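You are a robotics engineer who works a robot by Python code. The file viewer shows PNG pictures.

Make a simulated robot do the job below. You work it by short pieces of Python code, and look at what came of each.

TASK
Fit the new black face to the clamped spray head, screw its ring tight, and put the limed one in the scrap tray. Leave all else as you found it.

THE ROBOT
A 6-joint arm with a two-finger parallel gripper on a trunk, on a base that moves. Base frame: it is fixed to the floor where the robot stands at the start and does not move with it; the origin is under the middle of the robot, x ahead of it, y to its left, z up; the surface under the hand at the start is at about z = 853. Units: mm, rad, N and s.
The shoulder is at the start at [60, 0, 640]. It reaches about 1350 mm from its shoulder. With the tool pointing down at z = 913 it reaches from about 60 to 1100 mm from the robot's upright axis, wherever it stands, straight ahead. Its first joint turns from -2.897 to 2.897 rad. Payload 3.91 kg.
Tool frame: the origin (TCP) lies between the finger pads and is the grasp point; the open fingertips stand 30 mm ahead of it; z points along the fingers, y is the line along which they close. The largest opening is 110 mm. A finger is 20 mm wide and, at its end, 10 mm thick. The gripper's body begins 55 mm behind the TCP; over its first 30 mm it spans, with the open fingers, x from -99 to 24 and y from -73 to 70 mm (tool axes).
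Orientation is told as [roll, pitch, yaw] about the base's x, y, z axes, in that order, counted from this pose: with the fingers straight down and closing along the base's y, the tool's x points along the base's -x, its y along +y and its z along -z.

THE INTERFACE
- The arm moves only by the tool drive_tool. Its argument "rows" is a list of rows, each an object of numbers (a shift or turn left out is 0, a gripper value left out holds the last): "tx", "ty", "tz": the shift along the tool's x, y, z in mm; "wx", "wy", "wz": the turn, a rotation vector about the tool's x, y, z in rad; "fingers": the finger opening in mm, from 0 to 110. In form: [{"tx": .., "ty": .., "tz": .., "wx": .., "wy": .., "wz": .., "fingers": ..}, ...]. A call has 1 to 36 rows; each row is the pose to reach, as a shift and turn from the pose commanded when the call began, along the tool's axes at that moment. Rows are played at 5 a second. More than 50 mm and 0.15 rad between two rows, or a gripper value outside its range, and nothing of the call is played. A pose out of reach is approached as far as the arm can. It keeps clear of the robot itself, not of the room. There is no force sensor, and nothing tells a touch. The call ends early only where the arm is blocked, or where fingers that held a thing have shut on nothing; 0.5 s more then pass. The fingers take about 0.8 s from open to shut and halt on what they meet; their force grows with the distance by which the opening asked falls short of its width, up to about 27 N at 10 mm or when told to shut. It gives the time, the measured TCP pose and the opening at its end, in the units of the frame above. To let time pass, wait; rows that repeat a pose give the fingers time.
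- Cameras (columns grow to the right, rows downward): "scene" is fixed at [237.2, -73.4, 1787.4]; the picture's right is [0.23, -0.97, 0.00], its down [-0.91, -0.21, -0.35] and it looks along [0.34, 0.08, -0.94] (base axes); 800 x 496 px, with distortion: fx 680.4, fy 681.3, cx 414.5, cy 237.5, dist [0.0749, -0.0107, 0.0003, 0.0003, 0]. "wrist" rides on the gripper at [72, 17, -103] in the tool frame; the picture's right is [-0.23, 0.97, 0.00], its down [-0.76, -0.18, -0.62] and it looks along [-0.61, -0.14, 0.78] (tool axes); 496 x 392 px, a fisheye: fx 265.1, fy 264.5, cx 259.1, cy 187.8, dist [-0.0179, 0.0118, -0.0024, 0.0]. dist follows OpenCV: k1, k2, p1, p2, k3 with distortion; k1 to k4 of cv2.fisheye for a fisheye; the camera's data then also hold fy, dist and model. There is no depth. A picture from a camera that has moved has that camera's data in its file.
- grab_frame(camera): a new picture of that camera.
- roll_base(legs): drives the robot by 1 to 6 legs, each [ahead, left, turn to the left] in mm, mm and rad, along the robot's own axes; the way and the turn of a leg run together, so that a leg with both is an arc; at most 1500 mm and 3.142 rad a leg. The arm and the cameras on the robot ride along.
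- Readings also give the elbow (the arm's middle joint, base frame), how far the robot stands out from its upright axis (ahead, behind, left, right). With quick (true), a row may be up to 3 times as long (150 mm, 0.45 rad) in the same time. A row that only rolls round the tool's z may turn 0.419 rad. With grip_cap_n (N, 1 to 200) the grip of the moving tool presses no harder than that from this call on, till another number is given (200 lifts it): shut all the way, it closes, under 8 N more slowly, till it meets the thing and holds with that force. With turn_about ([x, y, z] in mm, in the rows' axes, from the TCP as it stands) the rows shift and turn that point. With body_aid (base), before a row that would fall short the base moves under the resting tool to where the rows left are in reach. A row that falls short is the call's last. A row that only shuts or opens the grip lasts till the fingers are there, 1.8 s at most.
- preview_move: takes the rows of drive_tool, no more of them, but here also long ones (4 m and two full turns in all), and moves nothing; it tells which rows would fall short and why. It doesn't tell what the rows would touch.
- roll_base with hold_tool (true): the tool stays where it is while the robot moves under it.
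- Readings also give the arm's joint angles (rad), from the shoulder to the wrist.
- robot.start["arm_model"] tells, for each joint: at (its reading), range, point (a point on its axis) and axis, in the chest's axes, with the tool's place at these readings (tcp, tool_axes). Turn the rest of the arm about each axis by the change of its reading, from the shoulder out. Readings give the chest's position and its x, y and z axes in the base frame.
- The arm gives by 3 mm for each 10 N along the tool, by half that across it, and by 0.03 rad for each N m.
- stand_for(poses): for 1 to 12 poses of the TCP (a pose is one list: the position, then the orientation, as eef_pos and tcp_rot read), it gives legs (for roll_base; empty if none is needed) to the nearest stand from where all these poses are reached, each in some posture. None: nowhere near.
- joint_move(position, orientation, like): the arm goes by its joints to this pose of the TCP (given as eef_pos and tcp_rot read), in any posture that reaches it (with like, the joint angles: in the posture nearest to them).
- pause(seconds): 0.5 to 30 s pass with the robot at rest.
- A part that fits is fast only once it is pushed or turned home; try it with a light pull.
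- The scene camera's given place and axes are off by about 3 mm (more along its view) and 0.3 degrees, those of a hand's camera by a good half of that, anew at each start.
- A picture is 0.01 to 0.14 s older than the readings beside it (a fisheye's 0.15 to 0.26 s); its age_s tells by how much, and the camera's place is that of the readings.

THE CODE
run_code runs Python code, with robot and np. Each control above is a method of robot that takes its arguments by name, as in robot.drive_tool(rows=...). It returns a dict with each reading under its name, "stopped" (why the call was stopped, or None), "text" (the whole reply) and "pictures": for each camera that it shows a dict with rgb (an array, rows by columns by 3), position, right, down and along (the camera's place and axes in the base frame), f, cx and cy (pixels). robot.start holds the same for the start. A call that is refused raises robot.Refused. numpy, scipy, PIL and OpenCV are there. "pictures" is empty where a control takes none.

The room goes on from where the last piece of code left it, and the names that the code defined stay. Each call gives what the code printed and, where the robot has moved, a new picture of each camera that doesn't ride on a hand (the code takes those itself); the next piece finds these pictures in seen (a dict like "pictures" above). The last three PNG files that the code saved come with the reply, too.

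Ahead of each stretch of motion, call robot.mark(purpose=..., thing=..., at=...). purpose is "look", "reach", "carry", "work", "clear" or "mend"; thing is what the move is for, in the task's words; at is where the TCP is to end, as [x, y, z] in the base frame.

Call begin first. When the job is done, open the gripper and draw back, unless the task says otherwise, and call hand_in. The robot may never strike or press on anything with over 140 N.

Request:
begin()

```text
The code runs in /workdir/runs/start0.
clock: 0.0
eef_pos: [558.6, 201.4, 1108.7]
tcp_rot: [0.001, 0.0, 0.0]
grip_width: 110.1
joint angles: [-0.386, -0.091, 0.0, 1.595, 0.0, 1.635, 0.386]
elbow: [53.2, -2.1, 1234.4]
robot x, y, heading: [1.1, 1.9, 0.006]
stands out: [663.0, 305.0, 305.0, 305.0]
chest position: [61.4, 0.6, 639.4]
chest axes: [[1.0, 0.0, -0.0024], [0.0, 1.0, -0.0006], [0.0024, 0.0006, 1.0]]
at 0 s; pictures: scene
```

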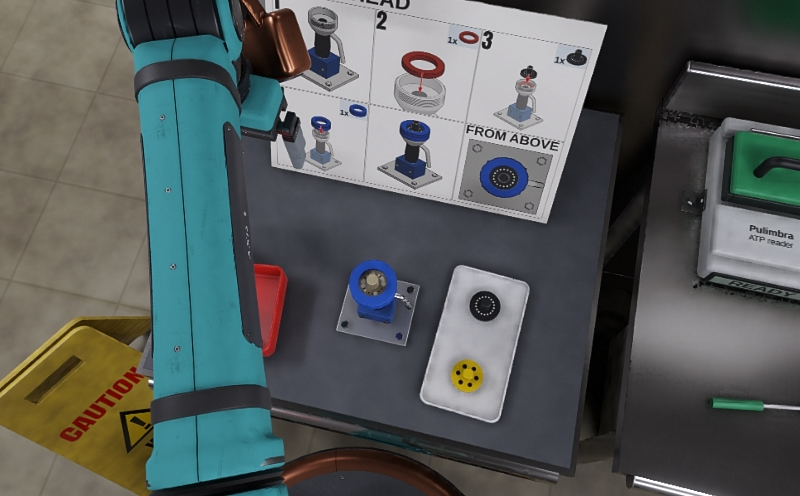

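```python
from PIL import Image
import cv2
print(robot.start.keys())
for k,v in robot.start.items():
    if k!='pictures': print(k,v)
p=robot.start['pictures']['scene']
print({k:v for k,v in p.items() if k!='rgb'})
def save(img,name,box=None,s=1):
    im=Image.fromarray(img)
    if box: im=im.crop(box)
    im=im.resize((int(im.width*s),int(im.height*s)),Image.LANCZOS)
    im.save(name)
save(p['rgb'],'a.png',(260,0,620,230),4)
save(p['rgb'],'b.png',(240,230,560,440),4)
w=robot.grab_frame(camera='wrist')
print(w['text'])
w=w['pictures']['wrist']
print({k:v for k,v in w.items() if k!='rgb'})
save(w['rgb'],'c.png',None,2.5)
```

```text
dict_keys(['stopped', 'text', 'clock', 'eef_pos', 'tcp_rot', 'grip_width', 'joint angles', 'elbow', 'robot x, y, heading', 'stands out', 'chest position', 'chest axes', 'pictures', 'arm_model'])
stopped None
text clock: 0.0
eef_pos: [558.6, 201.4, 1108.7]
tcp_rot: [0.001, 0.0, 0.0]
grip_width: 110.1
joint angles: [-0.386, -0.091, 0.0, 1.595, 0.0, 1.635, 0.386]
elbow: [53.2, -2.1, 1234.4]
robot x, y, heading: [1.1, 1.9, 0.006]
stands out: [663.0, 305.0, 305.0, 305.0]
chest position: [61.4, 0.6, 639.4]
chest axes: [[1.0, 0.0, -0.0024], [0.0, 1.0, -0.0006], [0.0024, 0.0006, 1.0]]
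clock 0.0
eef_pos [558.6, 201.4, 1108.7]
tcp_rot [0.001, 0.0, 0.0]
grip_width 110.1
joint angles [-0.386, -0.091, 0.0, 1.595, 0.0, 1.635, 0.386]
elbow [53.2, -2.1, 1234.4]
robot x, y, heading [1.1, 1.9, 0.006]
stands out [663.0, 305.0, 305.0, 305.0]
chest position [61.4, 0.6, 639.4]
chest axes [[1.0, 0.0, -0.0024], [0.0, 1.0, -0.0006], [0.0024, 0.0006, 1.0]]
arm_model {'at': [-0.38589, -0.09146, 0.0, 1.5961, -0.0007, 1.63555, 0.38589], 'range': [[-2.86234, 2.86234], [-1.46608, 2.05949], [0.0, 0.0], [0.03491, 2.56563], [-2.86234, 2.86234], [-2.00713, 2.00713], [-3.00197, 3.00197]], 'point': [[-1.2, -0.3, -149.3], [-1.6, -0.4, 0.7], [-17.0, -6.6, 177.7], [-10.5, -3.8, 595.2], [148.4, 60.8, 653.3], [492.3, 200.5, 678.9], [492.6, 200.6, 608.9]], 'axis': [[0.0024, 0.0006, -1.0], [-0.3764, 0.9264, -0.0004], [0.0, 0.0, 0.0], [-0.3764, 0.9264, -0.0004], [0.9242, 0.3756, 0.0686], [-0.3764, 0.9265, -0.0011], [0.0041, 0.0005, -1.0]], 'slides': [False, False, False, False, False, False, False], 'tcp': [493.1, 200.6, 473.9], 'tool_axes': [[-1.0, 0.0, -0.0041], [0.0, 1.0, 0.0005], [0.0041, 0.0005, -1.0]]}
{'position': array([ 237.2,  -73.4, 1787.4]), 'right': array([ 0.2253, -0.9743,  0.    ]), 'down': array([-0.9131, -0.2112, -0.3487]), 'along': array([ 0.3397,  0.0786, -0.9372]), 'f': 680.4, 'cx': 414.5, 'cy': 237.5, 'fy': 681.3, 'dist': array([ 0.0749, -0.0107,  0.0003,  0.0003,  0.    ]), 'model': 'radial', 'age_s': 0.096}
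taken
{'position': array([ 488.,  220., 1213.]), 'right': array([ 2.280e-01,  9.736e-01, -8.000e-04]), 'down': array([ 0.7627, -0.1781,  0.6217]), 'along': array([ 0.6052, -0.1424, -0.7832]), 'f': 265.1, 'cx': 259.1, 'cy': 187.8, 'fy': 264.5, 'dist': array([-0.0179,  0.0118, -0.0024,  0.    ]), 'model': 'fisheye', 'age_s': 0.17}
at 0 s; pictures: a.png, b.png, c.png
```

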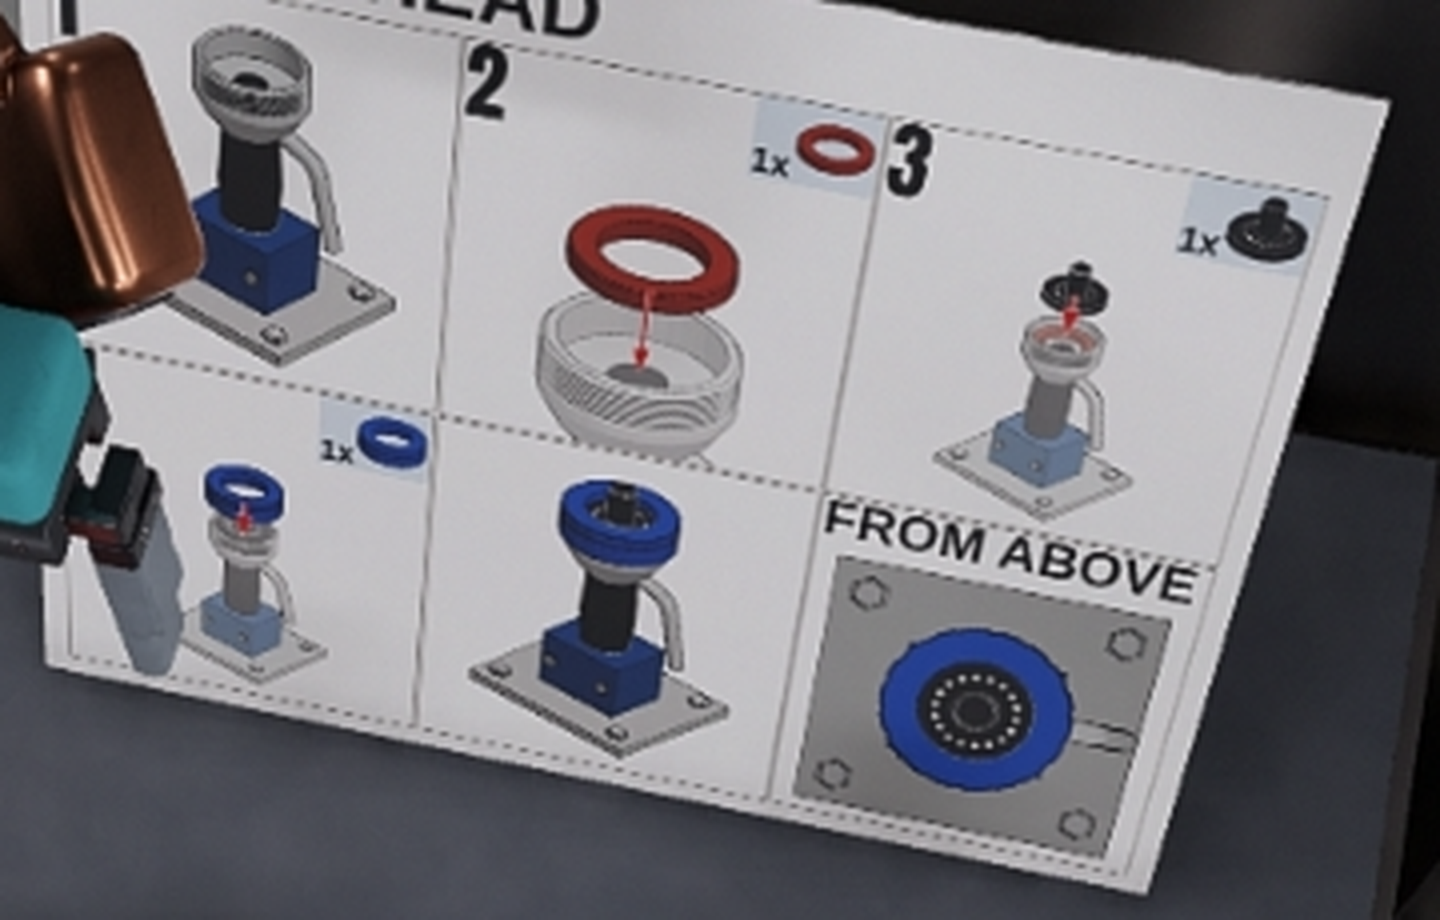

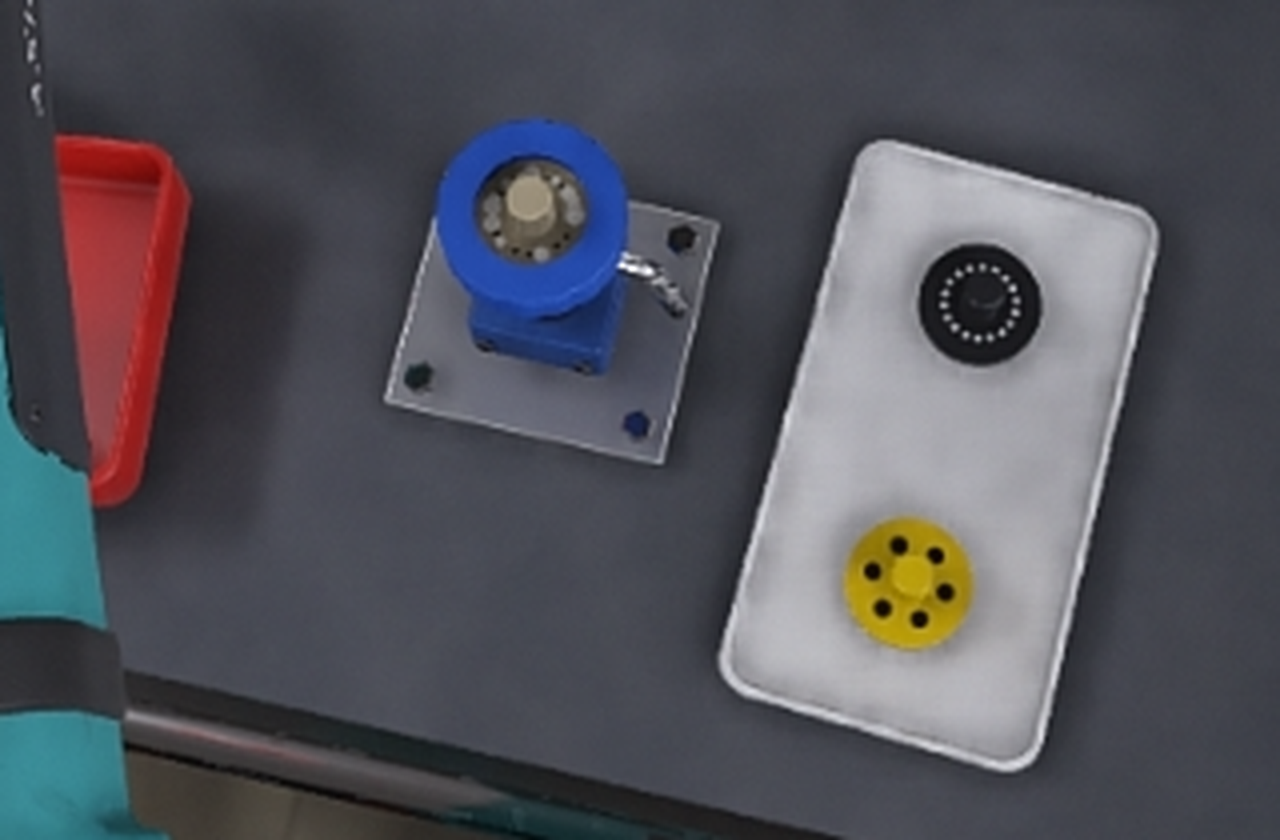

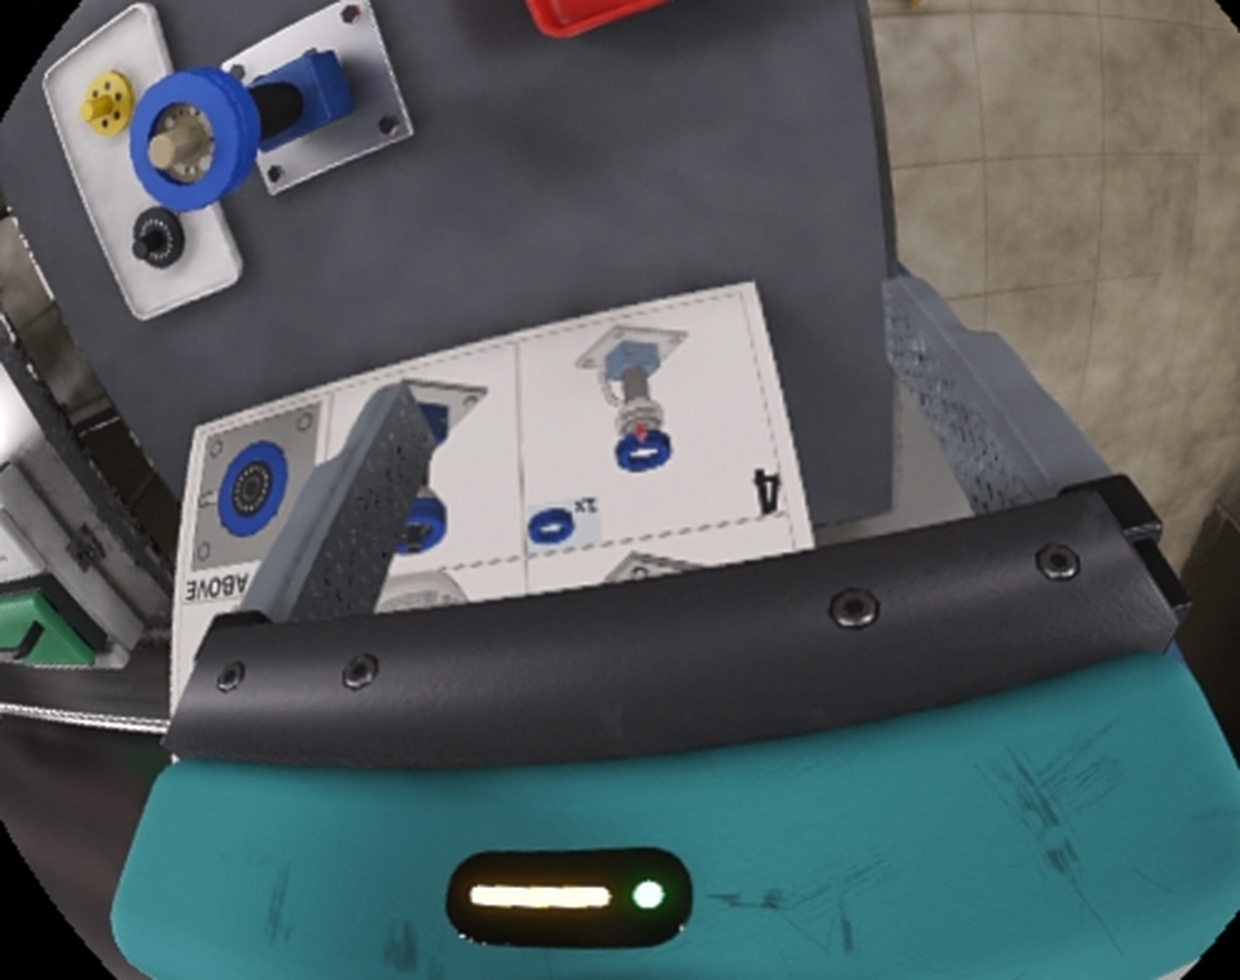

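```python
from scipy.spatial.transform import Rotation as Rot
from scipy.optimize import least_squares
np.set_printoptions(precision=3,suppress=True,linewidth=150)
def Kof(c): return np.array([[c['f'],0,c['cx']],[0,c['fy'],c['cy']],[0,0,1.]])
def Rof(c):
    R=np.stack([c['right'],c['down'],c['along']],1)
    u,s,vt=np.linalg.svd(R); return u@vt
def ray(c,uv):
    uv=np.array(uv,float).reshape(-1,1,2)
    if c['model']=='fisheye': n=cv2.fisheye.undistortPoints(uv,Kof(c),np.array(c['dist'],float))
    else: n=cv2.undistortPoints(uv,Kof(c),np.array(c['dist'],float))
    n=n.reshape(-1,2); d=np.c_[n,np.ones(len(n))]@Rof(c).T
    return d/np.linalg.norm(d,axis=1,keepdims=True)
def proj(c,P):
    P=np.array(P,float).reshape(-1,3); q=(P-c['position'])@Rof(c)
    if c['model']=='fisheye':
        r=np.hypot(q[:,0],q[:,1]); th=np.arctan2(r,q[:,2]); k=c['dist']
        td=th*(1+k[0]*th**2+k[1]*th**4+k[2]*th**6+k[3]*th**8)
        return np.c_[c['f']*td*q[:,0]/r+c['cx'],c['fy']*td*q[:,1]/r+c['cy']]
    uv,_=cv2.projectPoints(q,np.zeros(3),np.zeros(3),Kof(c),np.array(c['dist'],float)); return uv.reshape(-1,2)
def onz(c,uv,z):
    d=ray(c,uv); return c['position']+d*((z-c['position'][2])/d[:,2])[:,None]
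def tri(obs):
    A=np.zeros((3,3));b=np.zeros(3)
    for c,uv in obs:
        d=ray(c,uv)[0];M=np.eye(3)-np.outer(d,d);A+=M;b+=M@c['position']
    P=np.linalg.solve(A,b)
    return P,[float(np.linalg.norm(np.cross(P-c['position'],ray(c,uv)[0]))) for c,uv in obs]
def grab(cam,n=4):
    ims=[]
    for i in range(n):
        c=robot.grab_frame(camera=cam)['pictures'][cam]; ims.append(c['rgb'].astype(float))
    c=dict(c); c['rgb']=np.mean(ims,0).round().astype(np.uint8); c['sd']=np.std(ims,0).mean(); return c
from PIL import ImageDraw
def view(c,name,box=None,s=4,curves=(),grid=10,gamma=1.0):
    img=c['rgb']
    if gamma!=1: img=(255*(img/255.)**gamma).astype(np.uint8)
    im=Image.fromarray(img)
    if box is None: box=(0,0,im.width,im.height)
    box=tuple(int(b) for b in box)
    im=im.crop(box); im=im.resize((int(im.width*s),int(im.height*s)),Image.BICUBIC)
    d=ImageDraw.Draw(im)
    T=lambda u,v:((u+.5-box[0])*s,(v+.5-box[1])*s)
    if grid:
        for u in range((box[0]//grid+1)*grid,box[2],grid):
            x=T(u,0)[0]; d.line([(x,0),(x,7)],fill='yellow'); d.text((x-8,8),str(u),fill='yellow')
        for v in range((box[1]//grid+1)*grid,box[3],grid):
            y=T(0,v)[1]; d.line([(0,y),(7,y)],fill='yellow'); d.text((9,y-5),str(v),fill='yellow')
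    cols=['lime','red','yellow','magenta','cyan','orange','white']
    for i,P in enumerate(curves):
        P=np.array(P,float)
        uv=proj(c,P) if P.shape[-1]==3 else P
        for u,v in uv:
            x,y=T(u,v); d.ellipse([x-1,y-1,x+1,y+1],fill=cols[i%7])
    im.save(name)
def circ(x,y,z,r,n=72):
    t=np.linspace(0,2*np.pi,n,endpoint=False); return np.c_[x+r*np.cos(t),y+r*np.sin(t),np.full(n,z)]
S0=grab('scene',6); W0=grab('wrist',6)
print(S0['sd'],W0['sd'])
view(S0,'a.png',(325,250,435,355),10)
view(W0,'b.png',(10,0,175,135),8)
view(S0,'c.png',(435,275,525,405),8)
```

```text
0.6932688432599412 2.5788599047848537
at 0 s; pictures: a.png, b.png, c.png
```

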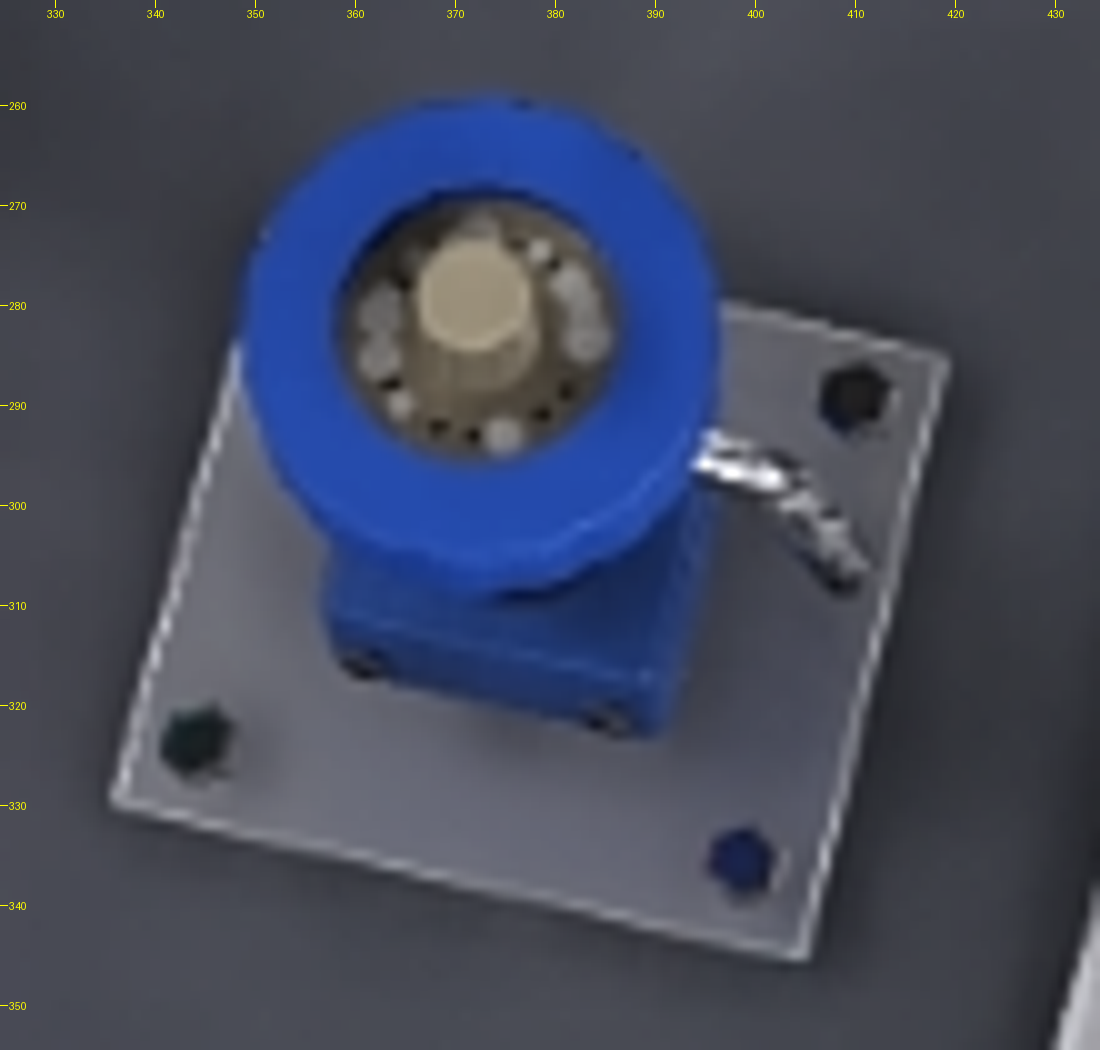

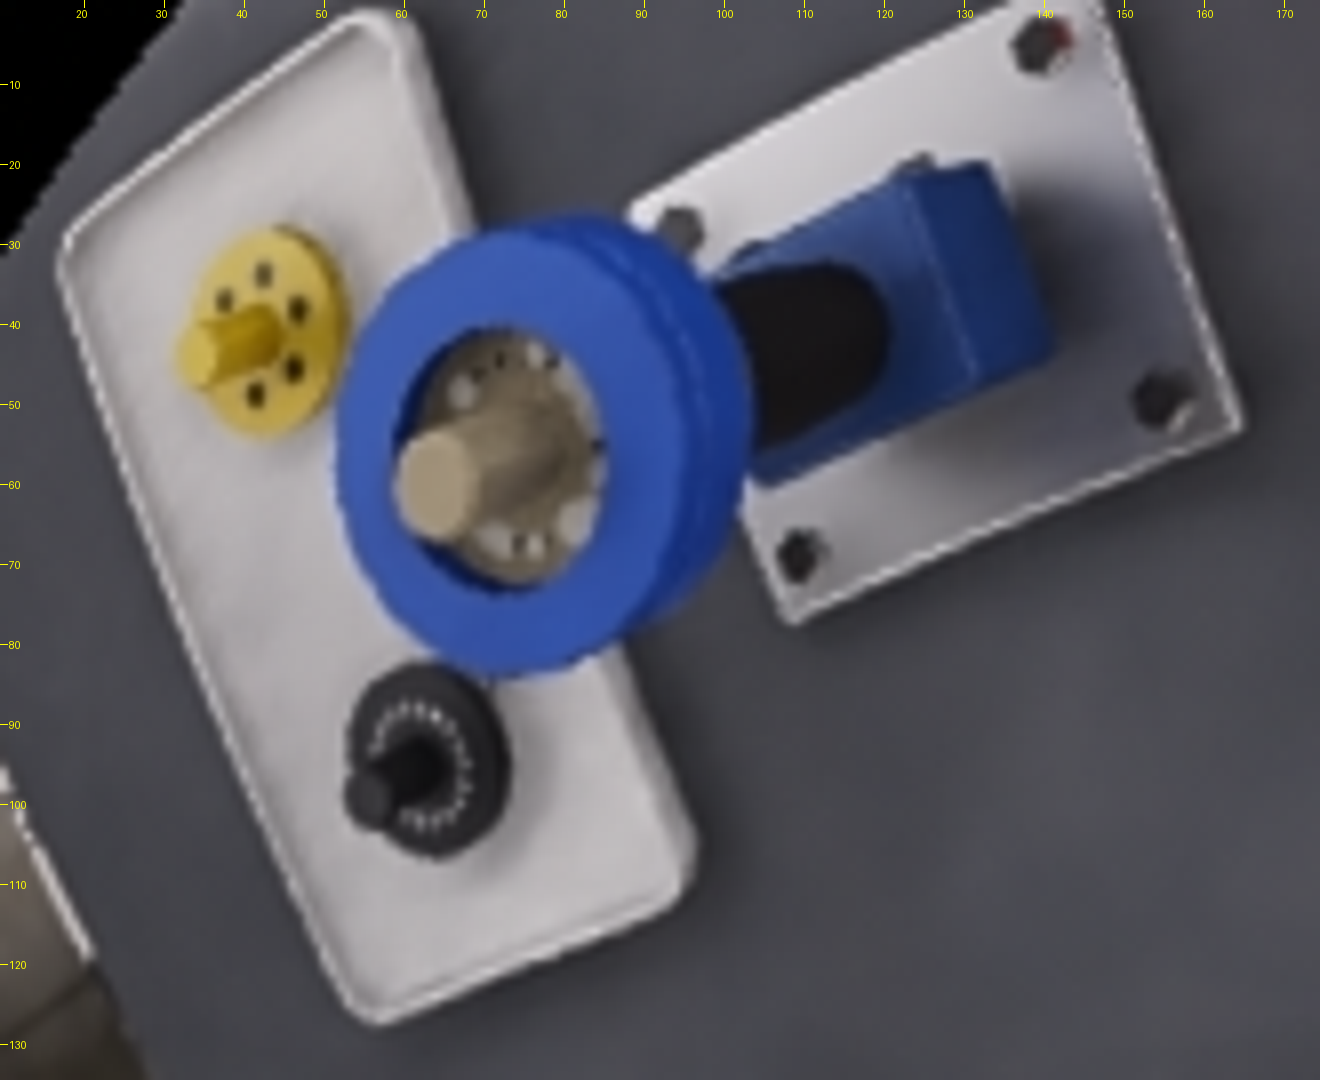

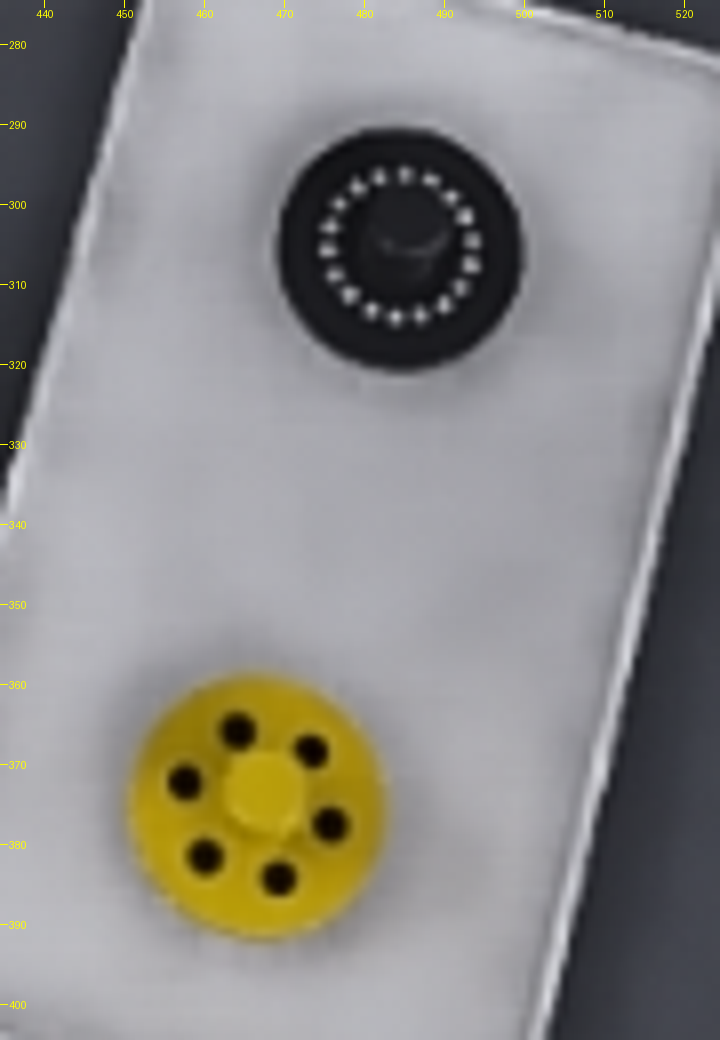

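```python
pairs={'knob':((371.9,279.0),(64.2,60.3)),'ringtop':((372.3,281.8),(72.3,56.6)),
'b1':((409.7,289.0),(109.2,69)),'b2':((398.6,335.5),(94.2,28)),'b3':((343.8,323.6),(139.2,5)),
'corner':((419.3,285.3),(108.2,77.6)),
'blk':((485.6,301.4),(55.3,99.2)),'blkbase':((484.4,305.1),(62.2,95.3)),'yel':((467.6,373.4),(34.5,44.3)),'yh':((464.2,365.8),(46.3,45.5))}
for k,(a,b) in pairs.items(): print(k,*tri([(S0,a),(W0,b)]))
print(onz(S0,[(348.5,282),(396.3,282),(358,282),(386.6,282),(366.2,279),(377.6,279)],1000))
print(onz(S0,[(469,305.5),(500,305.5),(450.4,375),(483,375)],860))
print('tray',onz(S0,[(457,264),(531,282),(498,424),(418,402)],865))
print('red',onz(S0,[(283,265),(268,355),(254,264)],875))
print('sheet',onz(S0,[(271,167),(547,223)],853), onz(W0,[(302,113),(78,170)],853))
print('table',onz(S0,[(270,399),(575,472),(620,115)],853))
```

```text
knob [461.76   31.727 991.357] [0.29043258940074174, 0.2904325894009959]
ringtop [461.883  32.252 977.799] [0.028164182626082584, 0.02816418262604023]
b1 [495.976  -6.407 859.893] [0.3034371573060552, 0.3034371573061092]
b2 [427.509  -6.188 859.016] [0.9977849671282732, 0.9977849671281093]
b3 [427.353  71.778 858.007] [0.4956662626735021, 0.4956662626735594]
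corner [507.181 -18.247 852.815] [0.518685018304756, 0.5186850183048675]
blk [ 496.382 -113.351  881.59 ] [0.20135233869056693, 0.2013523386904895]
blkbase [ 496.864 -113.71   861.857] [0.23337501763333313, 0.23337501763349325]
yel [ 395.803 -108.777  880.439] [0.24908370668481908, 0.2490837066848867]
yh [ 407.15  -102.69   862.324] [0.5213132250799072, 0.5213132250798344]
[[ 449.074   57.196 1000.   ]
 [ 462.007    1.114 1000.   ]
 [ 451.639   46.058 1000.   ]
 [ 459.378   12.501 1000.   ]
 [ 457.5     37.381 1000.   ]
 [ 460.591   23.983 1000.   ]]
[[ 491.702  -92.862  860.   ]
 [ 501.536 -135.059  860.   ]
 [ 391.787  -87.313  860.   ]
 [ 401.784 -130.071  860.   ]]
tray [[ 545.992  -64.139  865.   ]
 [ 543.462 -170.972  865.   ]
 [ 343.504 -160.598  865.   ]
 [ 346.865  -52.758  865.   ]]
red [[486.15  173.935 875.   ]
 [360.633 156.303 875.   ]
 [478.494 213.841 875.   ]]
sheet [[ 637.928  242.867  853.   ]
 [ 642.043 -180.016  853.   ]] [[ 644.311  247.442  853.   ]
 [ 641.807 -181.418  853.   ]]
table [[ 308.134  141.41   853.   ]
 [ 309.694 -268.171  853.   ]
 [ 845.749 -260.663  853.   ]]
at 0 s; pictures: none, as the robot has not moved
```

```python
H=np.array([461.85,32.1])
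view(W0,'a.png',(40,15,120,115),10,[circ(*H,978,29.3),circ(*H,978,17.6),circ(*H,961,29.5),circ(*H,991.4,7),circ(496.6,-113.6,881.6,7,24),circ(496.6,-113.6,862,21.5,36),circ(496.6,-113.6,857,21.5,36)])
view(S0,'b.png',(335,250,425,325),10,[circ(*H,978,29.3),circ(*H,978,17.6),circ(*H,961,29.5),circ(*H,991.4,7)])
for uv in [(395,294.5),(402,297),(406,301.5),(409.5,306.5)]:
    d=ray(S0,uv)[0]; print(S0['position']+d*(461.8-S0['position'][0])/d[0])
view(S0,'c.png',(295,0,470,200),6,grid=20)
```

```text
[461.8     4.257 942.606]
[461.8    -4.903 938.083]
[461.8    -9.985 920.15 ]
[461.8   -14.551 898.301]
at 0 s; pictures: a.png, b.png, c.png
```

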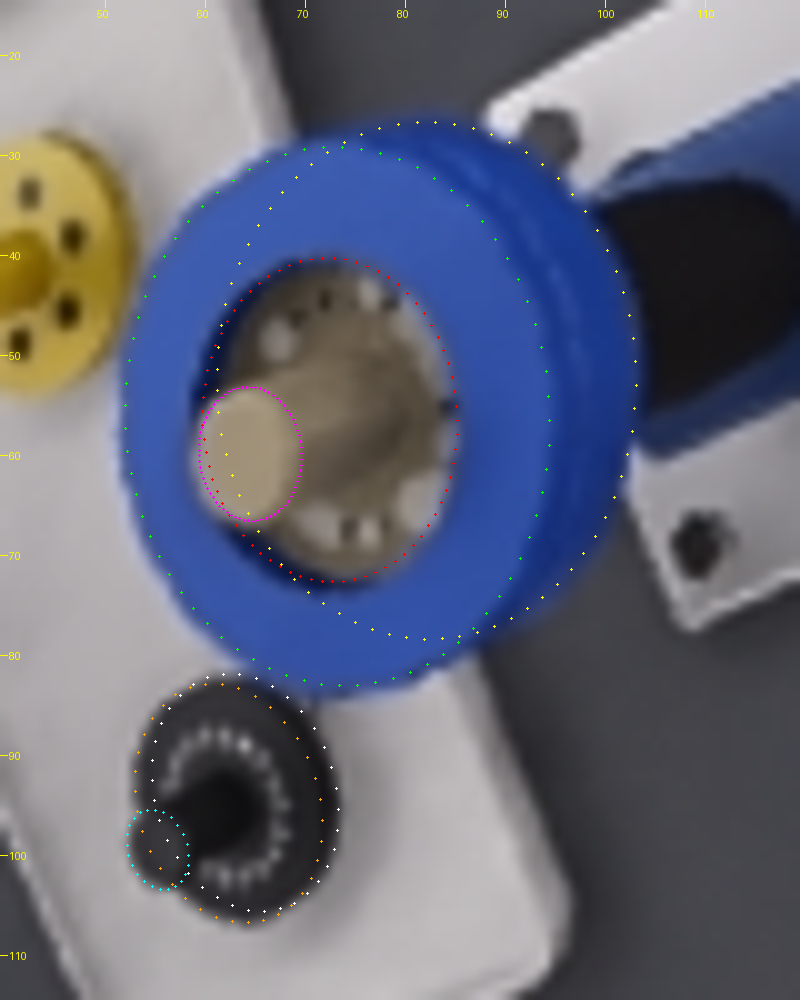

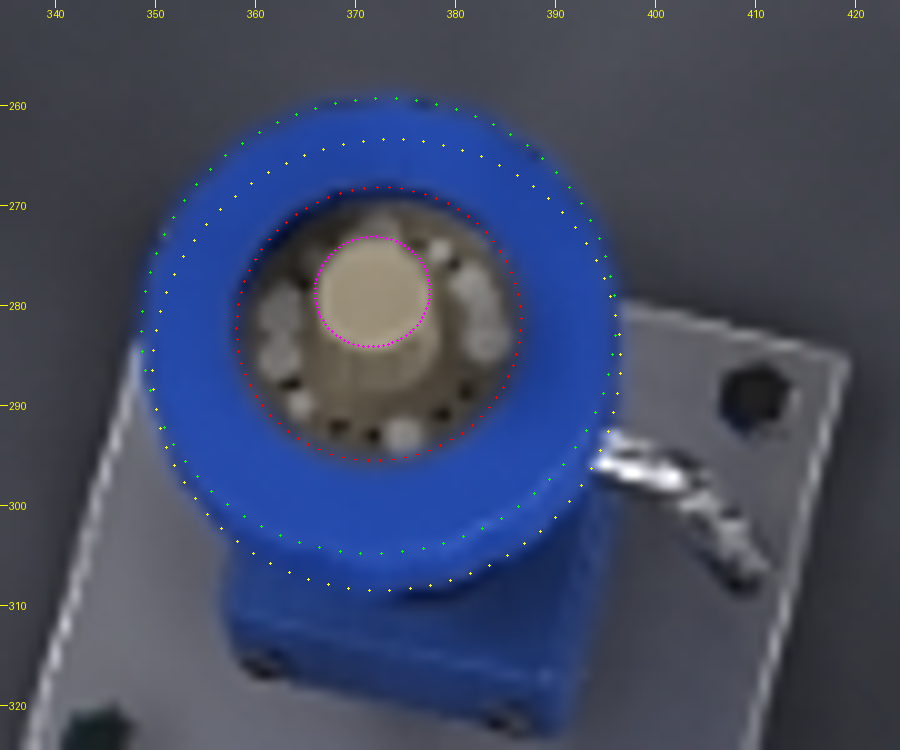

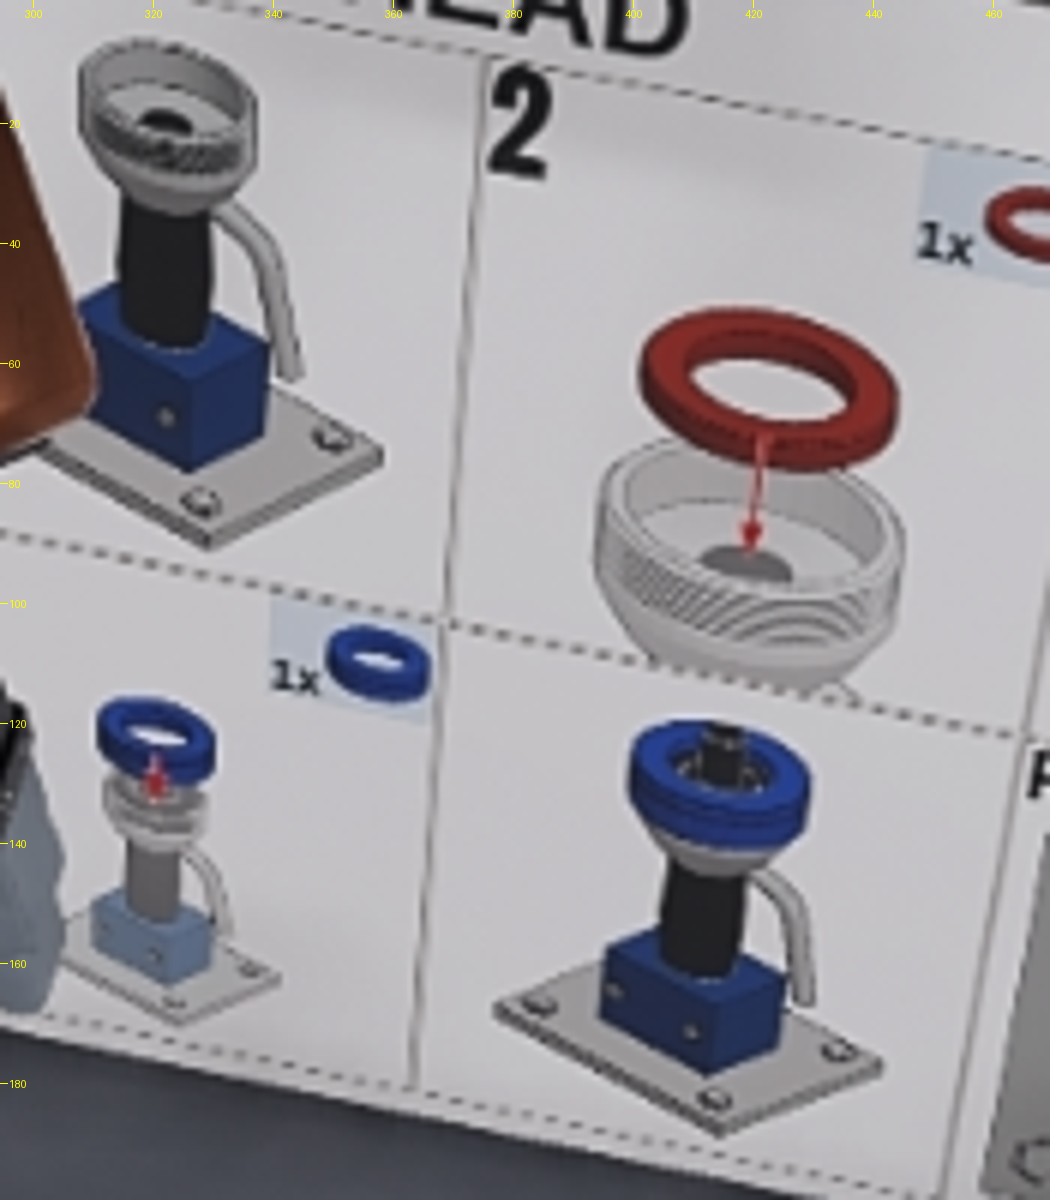

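```python
R0=np.diag([-1.,1,-1])
def Ryaw(y): return Rot.from_euler('z',y).as_matrix()@R0
cmd={'p':np.array(robot.start['eef_pos'],float),'yaw':0.0,'g':110.}
LOG=[]
def mkrows(pts):
    Rc=Ryaw(cmd['yaw']); rows=[]
    for p,y,g in pts:
        t=Rc.T@(np.array(p,float)-cmd['p'])
        r={'tx':float(t[0]),'ty':float(t[1]),'tz':float(t[2]),'wz':float(-(y-cmd['yaw']))}
        if g is not None: r['fingers']=float(g)
        rows.append(r)
    return rows
def show(r): print('t',r['clock'],'pos',r['eef_pos'],'rot',r['tcp_rot'],'grip',r['grip_width'],'q',r['joint angles'],'stop',r['stopped'],'| cmd',cmd['p'],round(cmd['yaw'],3),'err',np.array(r['eef_pos'])-cmd['p'])
def play(pts,**kw):
    r=robot.drive_tool(rows=mkrows(pts),**kw)
    cmd['p']=np.array(pts[-1][0],float); cmd['yaw']=pts[-1][1]
    for p in pts:
        if p[2] is not None: cmd['g']=p[2]
    LOG.append((dict(cmd),{k:v for k,v in r.items() if k!='pictures'}))
    show(r)
    if r['stopped']: print(r['text'])
    return r
def ease(n,a=0.25):
    t=(np.arange(n)+.5)/n; v=np.minimum(1,np.minimum(t,1-t)/a); s=np.cumsum(v); return s/s[-1]
def line(p,yaw=None,g=None,v=35,w=0.14,n=None,frm=None):
    p0,y0,g0=(cmd['p'],cmd['yaw'],cmd['g']) if frm is None else frm
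    p0=np.array(p0,float); p=np.array(p,float); yaw=y0 if yaw is None else yaw
    if n is None: n=max(2,int(np.ceil(max(np.linalg.norm(p-p0)/v,abs(yaw-y0)/w)/0.75)))
    return [(p0+(p-p0)*s,y0+(yaw-y0)*s,g) for s in ease(n)]
pts=line([*H,1045],-2.75,84)
print(len(pts))
print(robot.preview_move(rows=mkrows(pts))['text'])
print(robot.preview_move(rows=mkrows([([*H,1045],-2.75,84),([*H,995],-2.75,84),([*H,995],-1,84),([*H,995],1,84),([*H,995],2.95,84)]))['text'])
```

```text
27
every row is in reach
every row is in reach
at 0 s; pictures: scene
```

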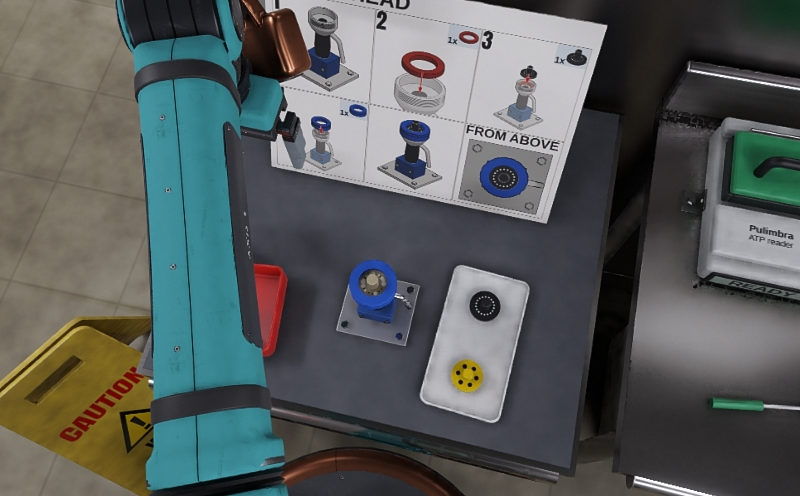

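```python
robot.mark(purpose='reach',thing='ring of the spray head',at=[*H,994])
r=play(pts)
W1=grab('wrist',6); print({k:v for k,v in W1.items() if k!='rgb'})
view(W1,'a.png',None,2.5,[circ(*H,978,29.3),circ(*H,978,17.6),circ(*H,961,29.5),circ(*H,991.4,7)],grid=20)
```

```text
t 6.4 pos [460.4, 32.4, 1047.4] rot [0.002, -0.003, -2.751] grip 84.1 q [-0.084, -0.328, 0.0, 1.915, -0.003, 1.555, 2.833] stop None | cmd [ 461.85   32.1  1045.  ] -2.75 err [-1.45  0.3   2.4 ]
{'position': array([ 534.9,   44.9, 1149.6]), 'right': array([ 0.162, -0.987,  0.004]), 'down': array([-0.772, -0.125,  0.623]), 'along': array([-0.614, -0.104, -0.782]), 'f': 265.1, 'cx': 259.1, 'cy': 187.8, 'fy': 264.5, 'dist': array([-0.018,  0.012, -0.002,  0.   ]), 'model': 'fisheye', 'age_s': 0.188, 'sd': np.float64(2.084673946489929)}
at 6 s; pictures: scene, a.png
```

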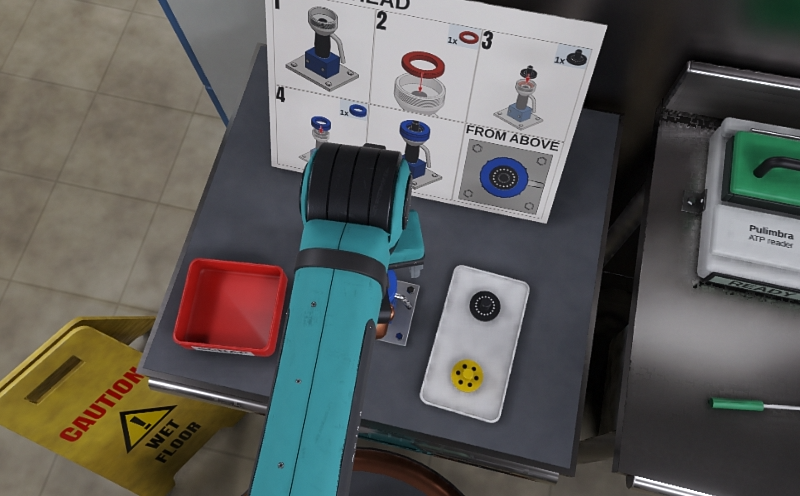

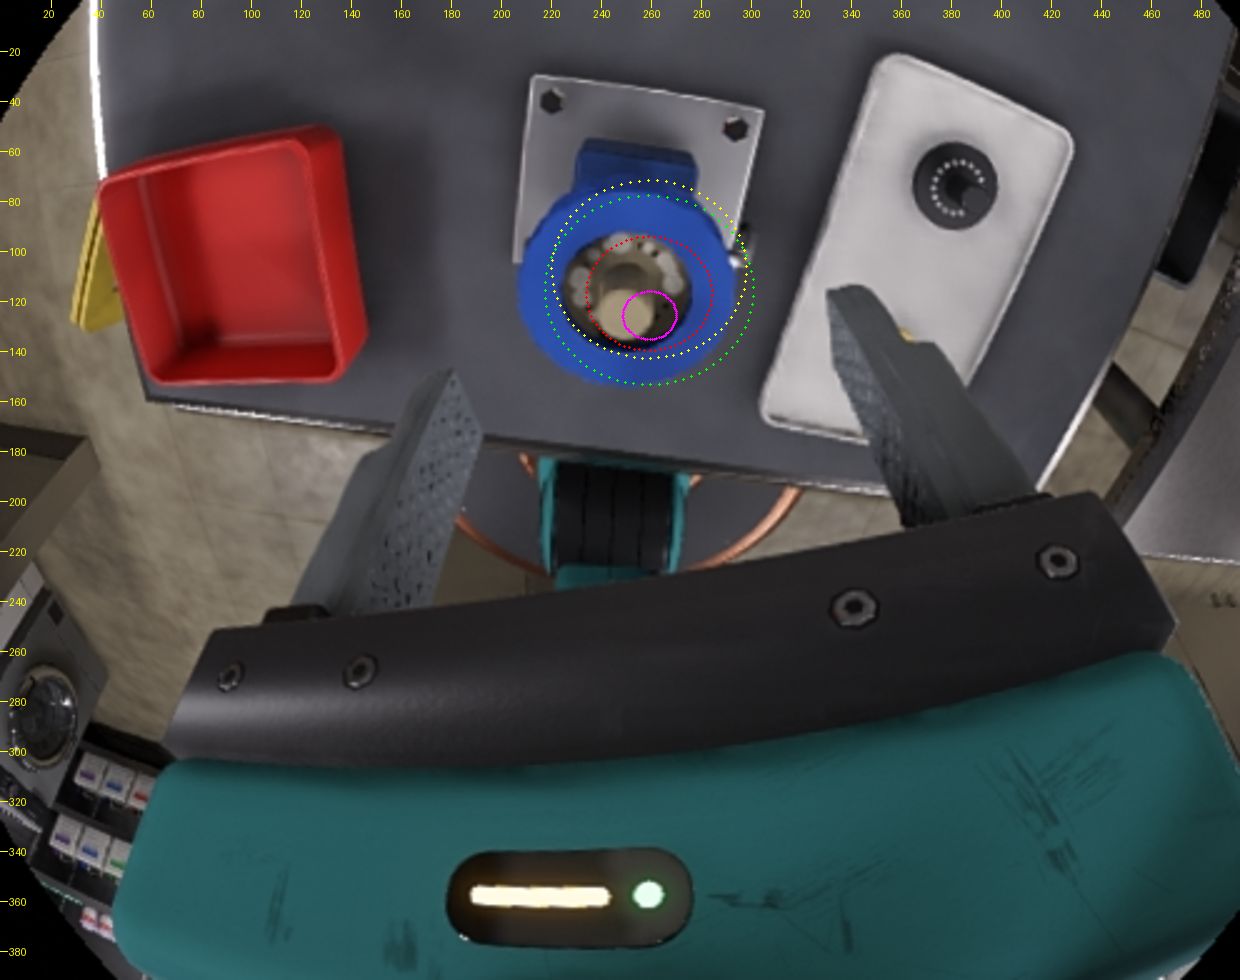

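```python
def Rtool(r): return Rot.from_euler('xyz',r['tcp_rot']).as_matrix()@R0
def tool2w(r,P): return np.array(r['eef_pos'])+np.array(P,float)@Rtool(r).T
r1=r; r0=robot.start
for rr,c in((r0,W0),(r1,W1)):
    print(Rtool(rr).T@(c['position']-rr['eef_pos'])); print((Rtool(rr).T@Rof(c)).T)
def fing(r,g):
    P=[]
    for s in(-1,1):
        for x in np.linspace(-10,10,11): P+= [[x,s*g/2,30],[x,s*(g/2+10),30]]
        for z in np.linspace(-30,30,21): P+=[[10,s*g/2,z],[-10,s*g/2,z]]
    return tool2w(r,P)
view(W1,'a.png',(110,100,430,260),4.5,[fing(r1,84.1)])
view(W0,'b.png',(90,100,450,260),4,[fing(r0,110.1)])
view(W1,'c.png',(195,20,410,160),7)
```

```text
[  70.6     18.704 -104.281]
[[-0.228  0.974  0.002]
 [-0.763 -0.177 -0.622]
 [-0.605 -0.143  0.783]]
[  73.341   17.011 -102.387]
[[-0.226  0.974 -0.001]
 [-0.763 -0.177 -0.621]
 [-0.605 -0.139  0.784]]
at 6 s; pictures: a.png, b.png, c.png
```

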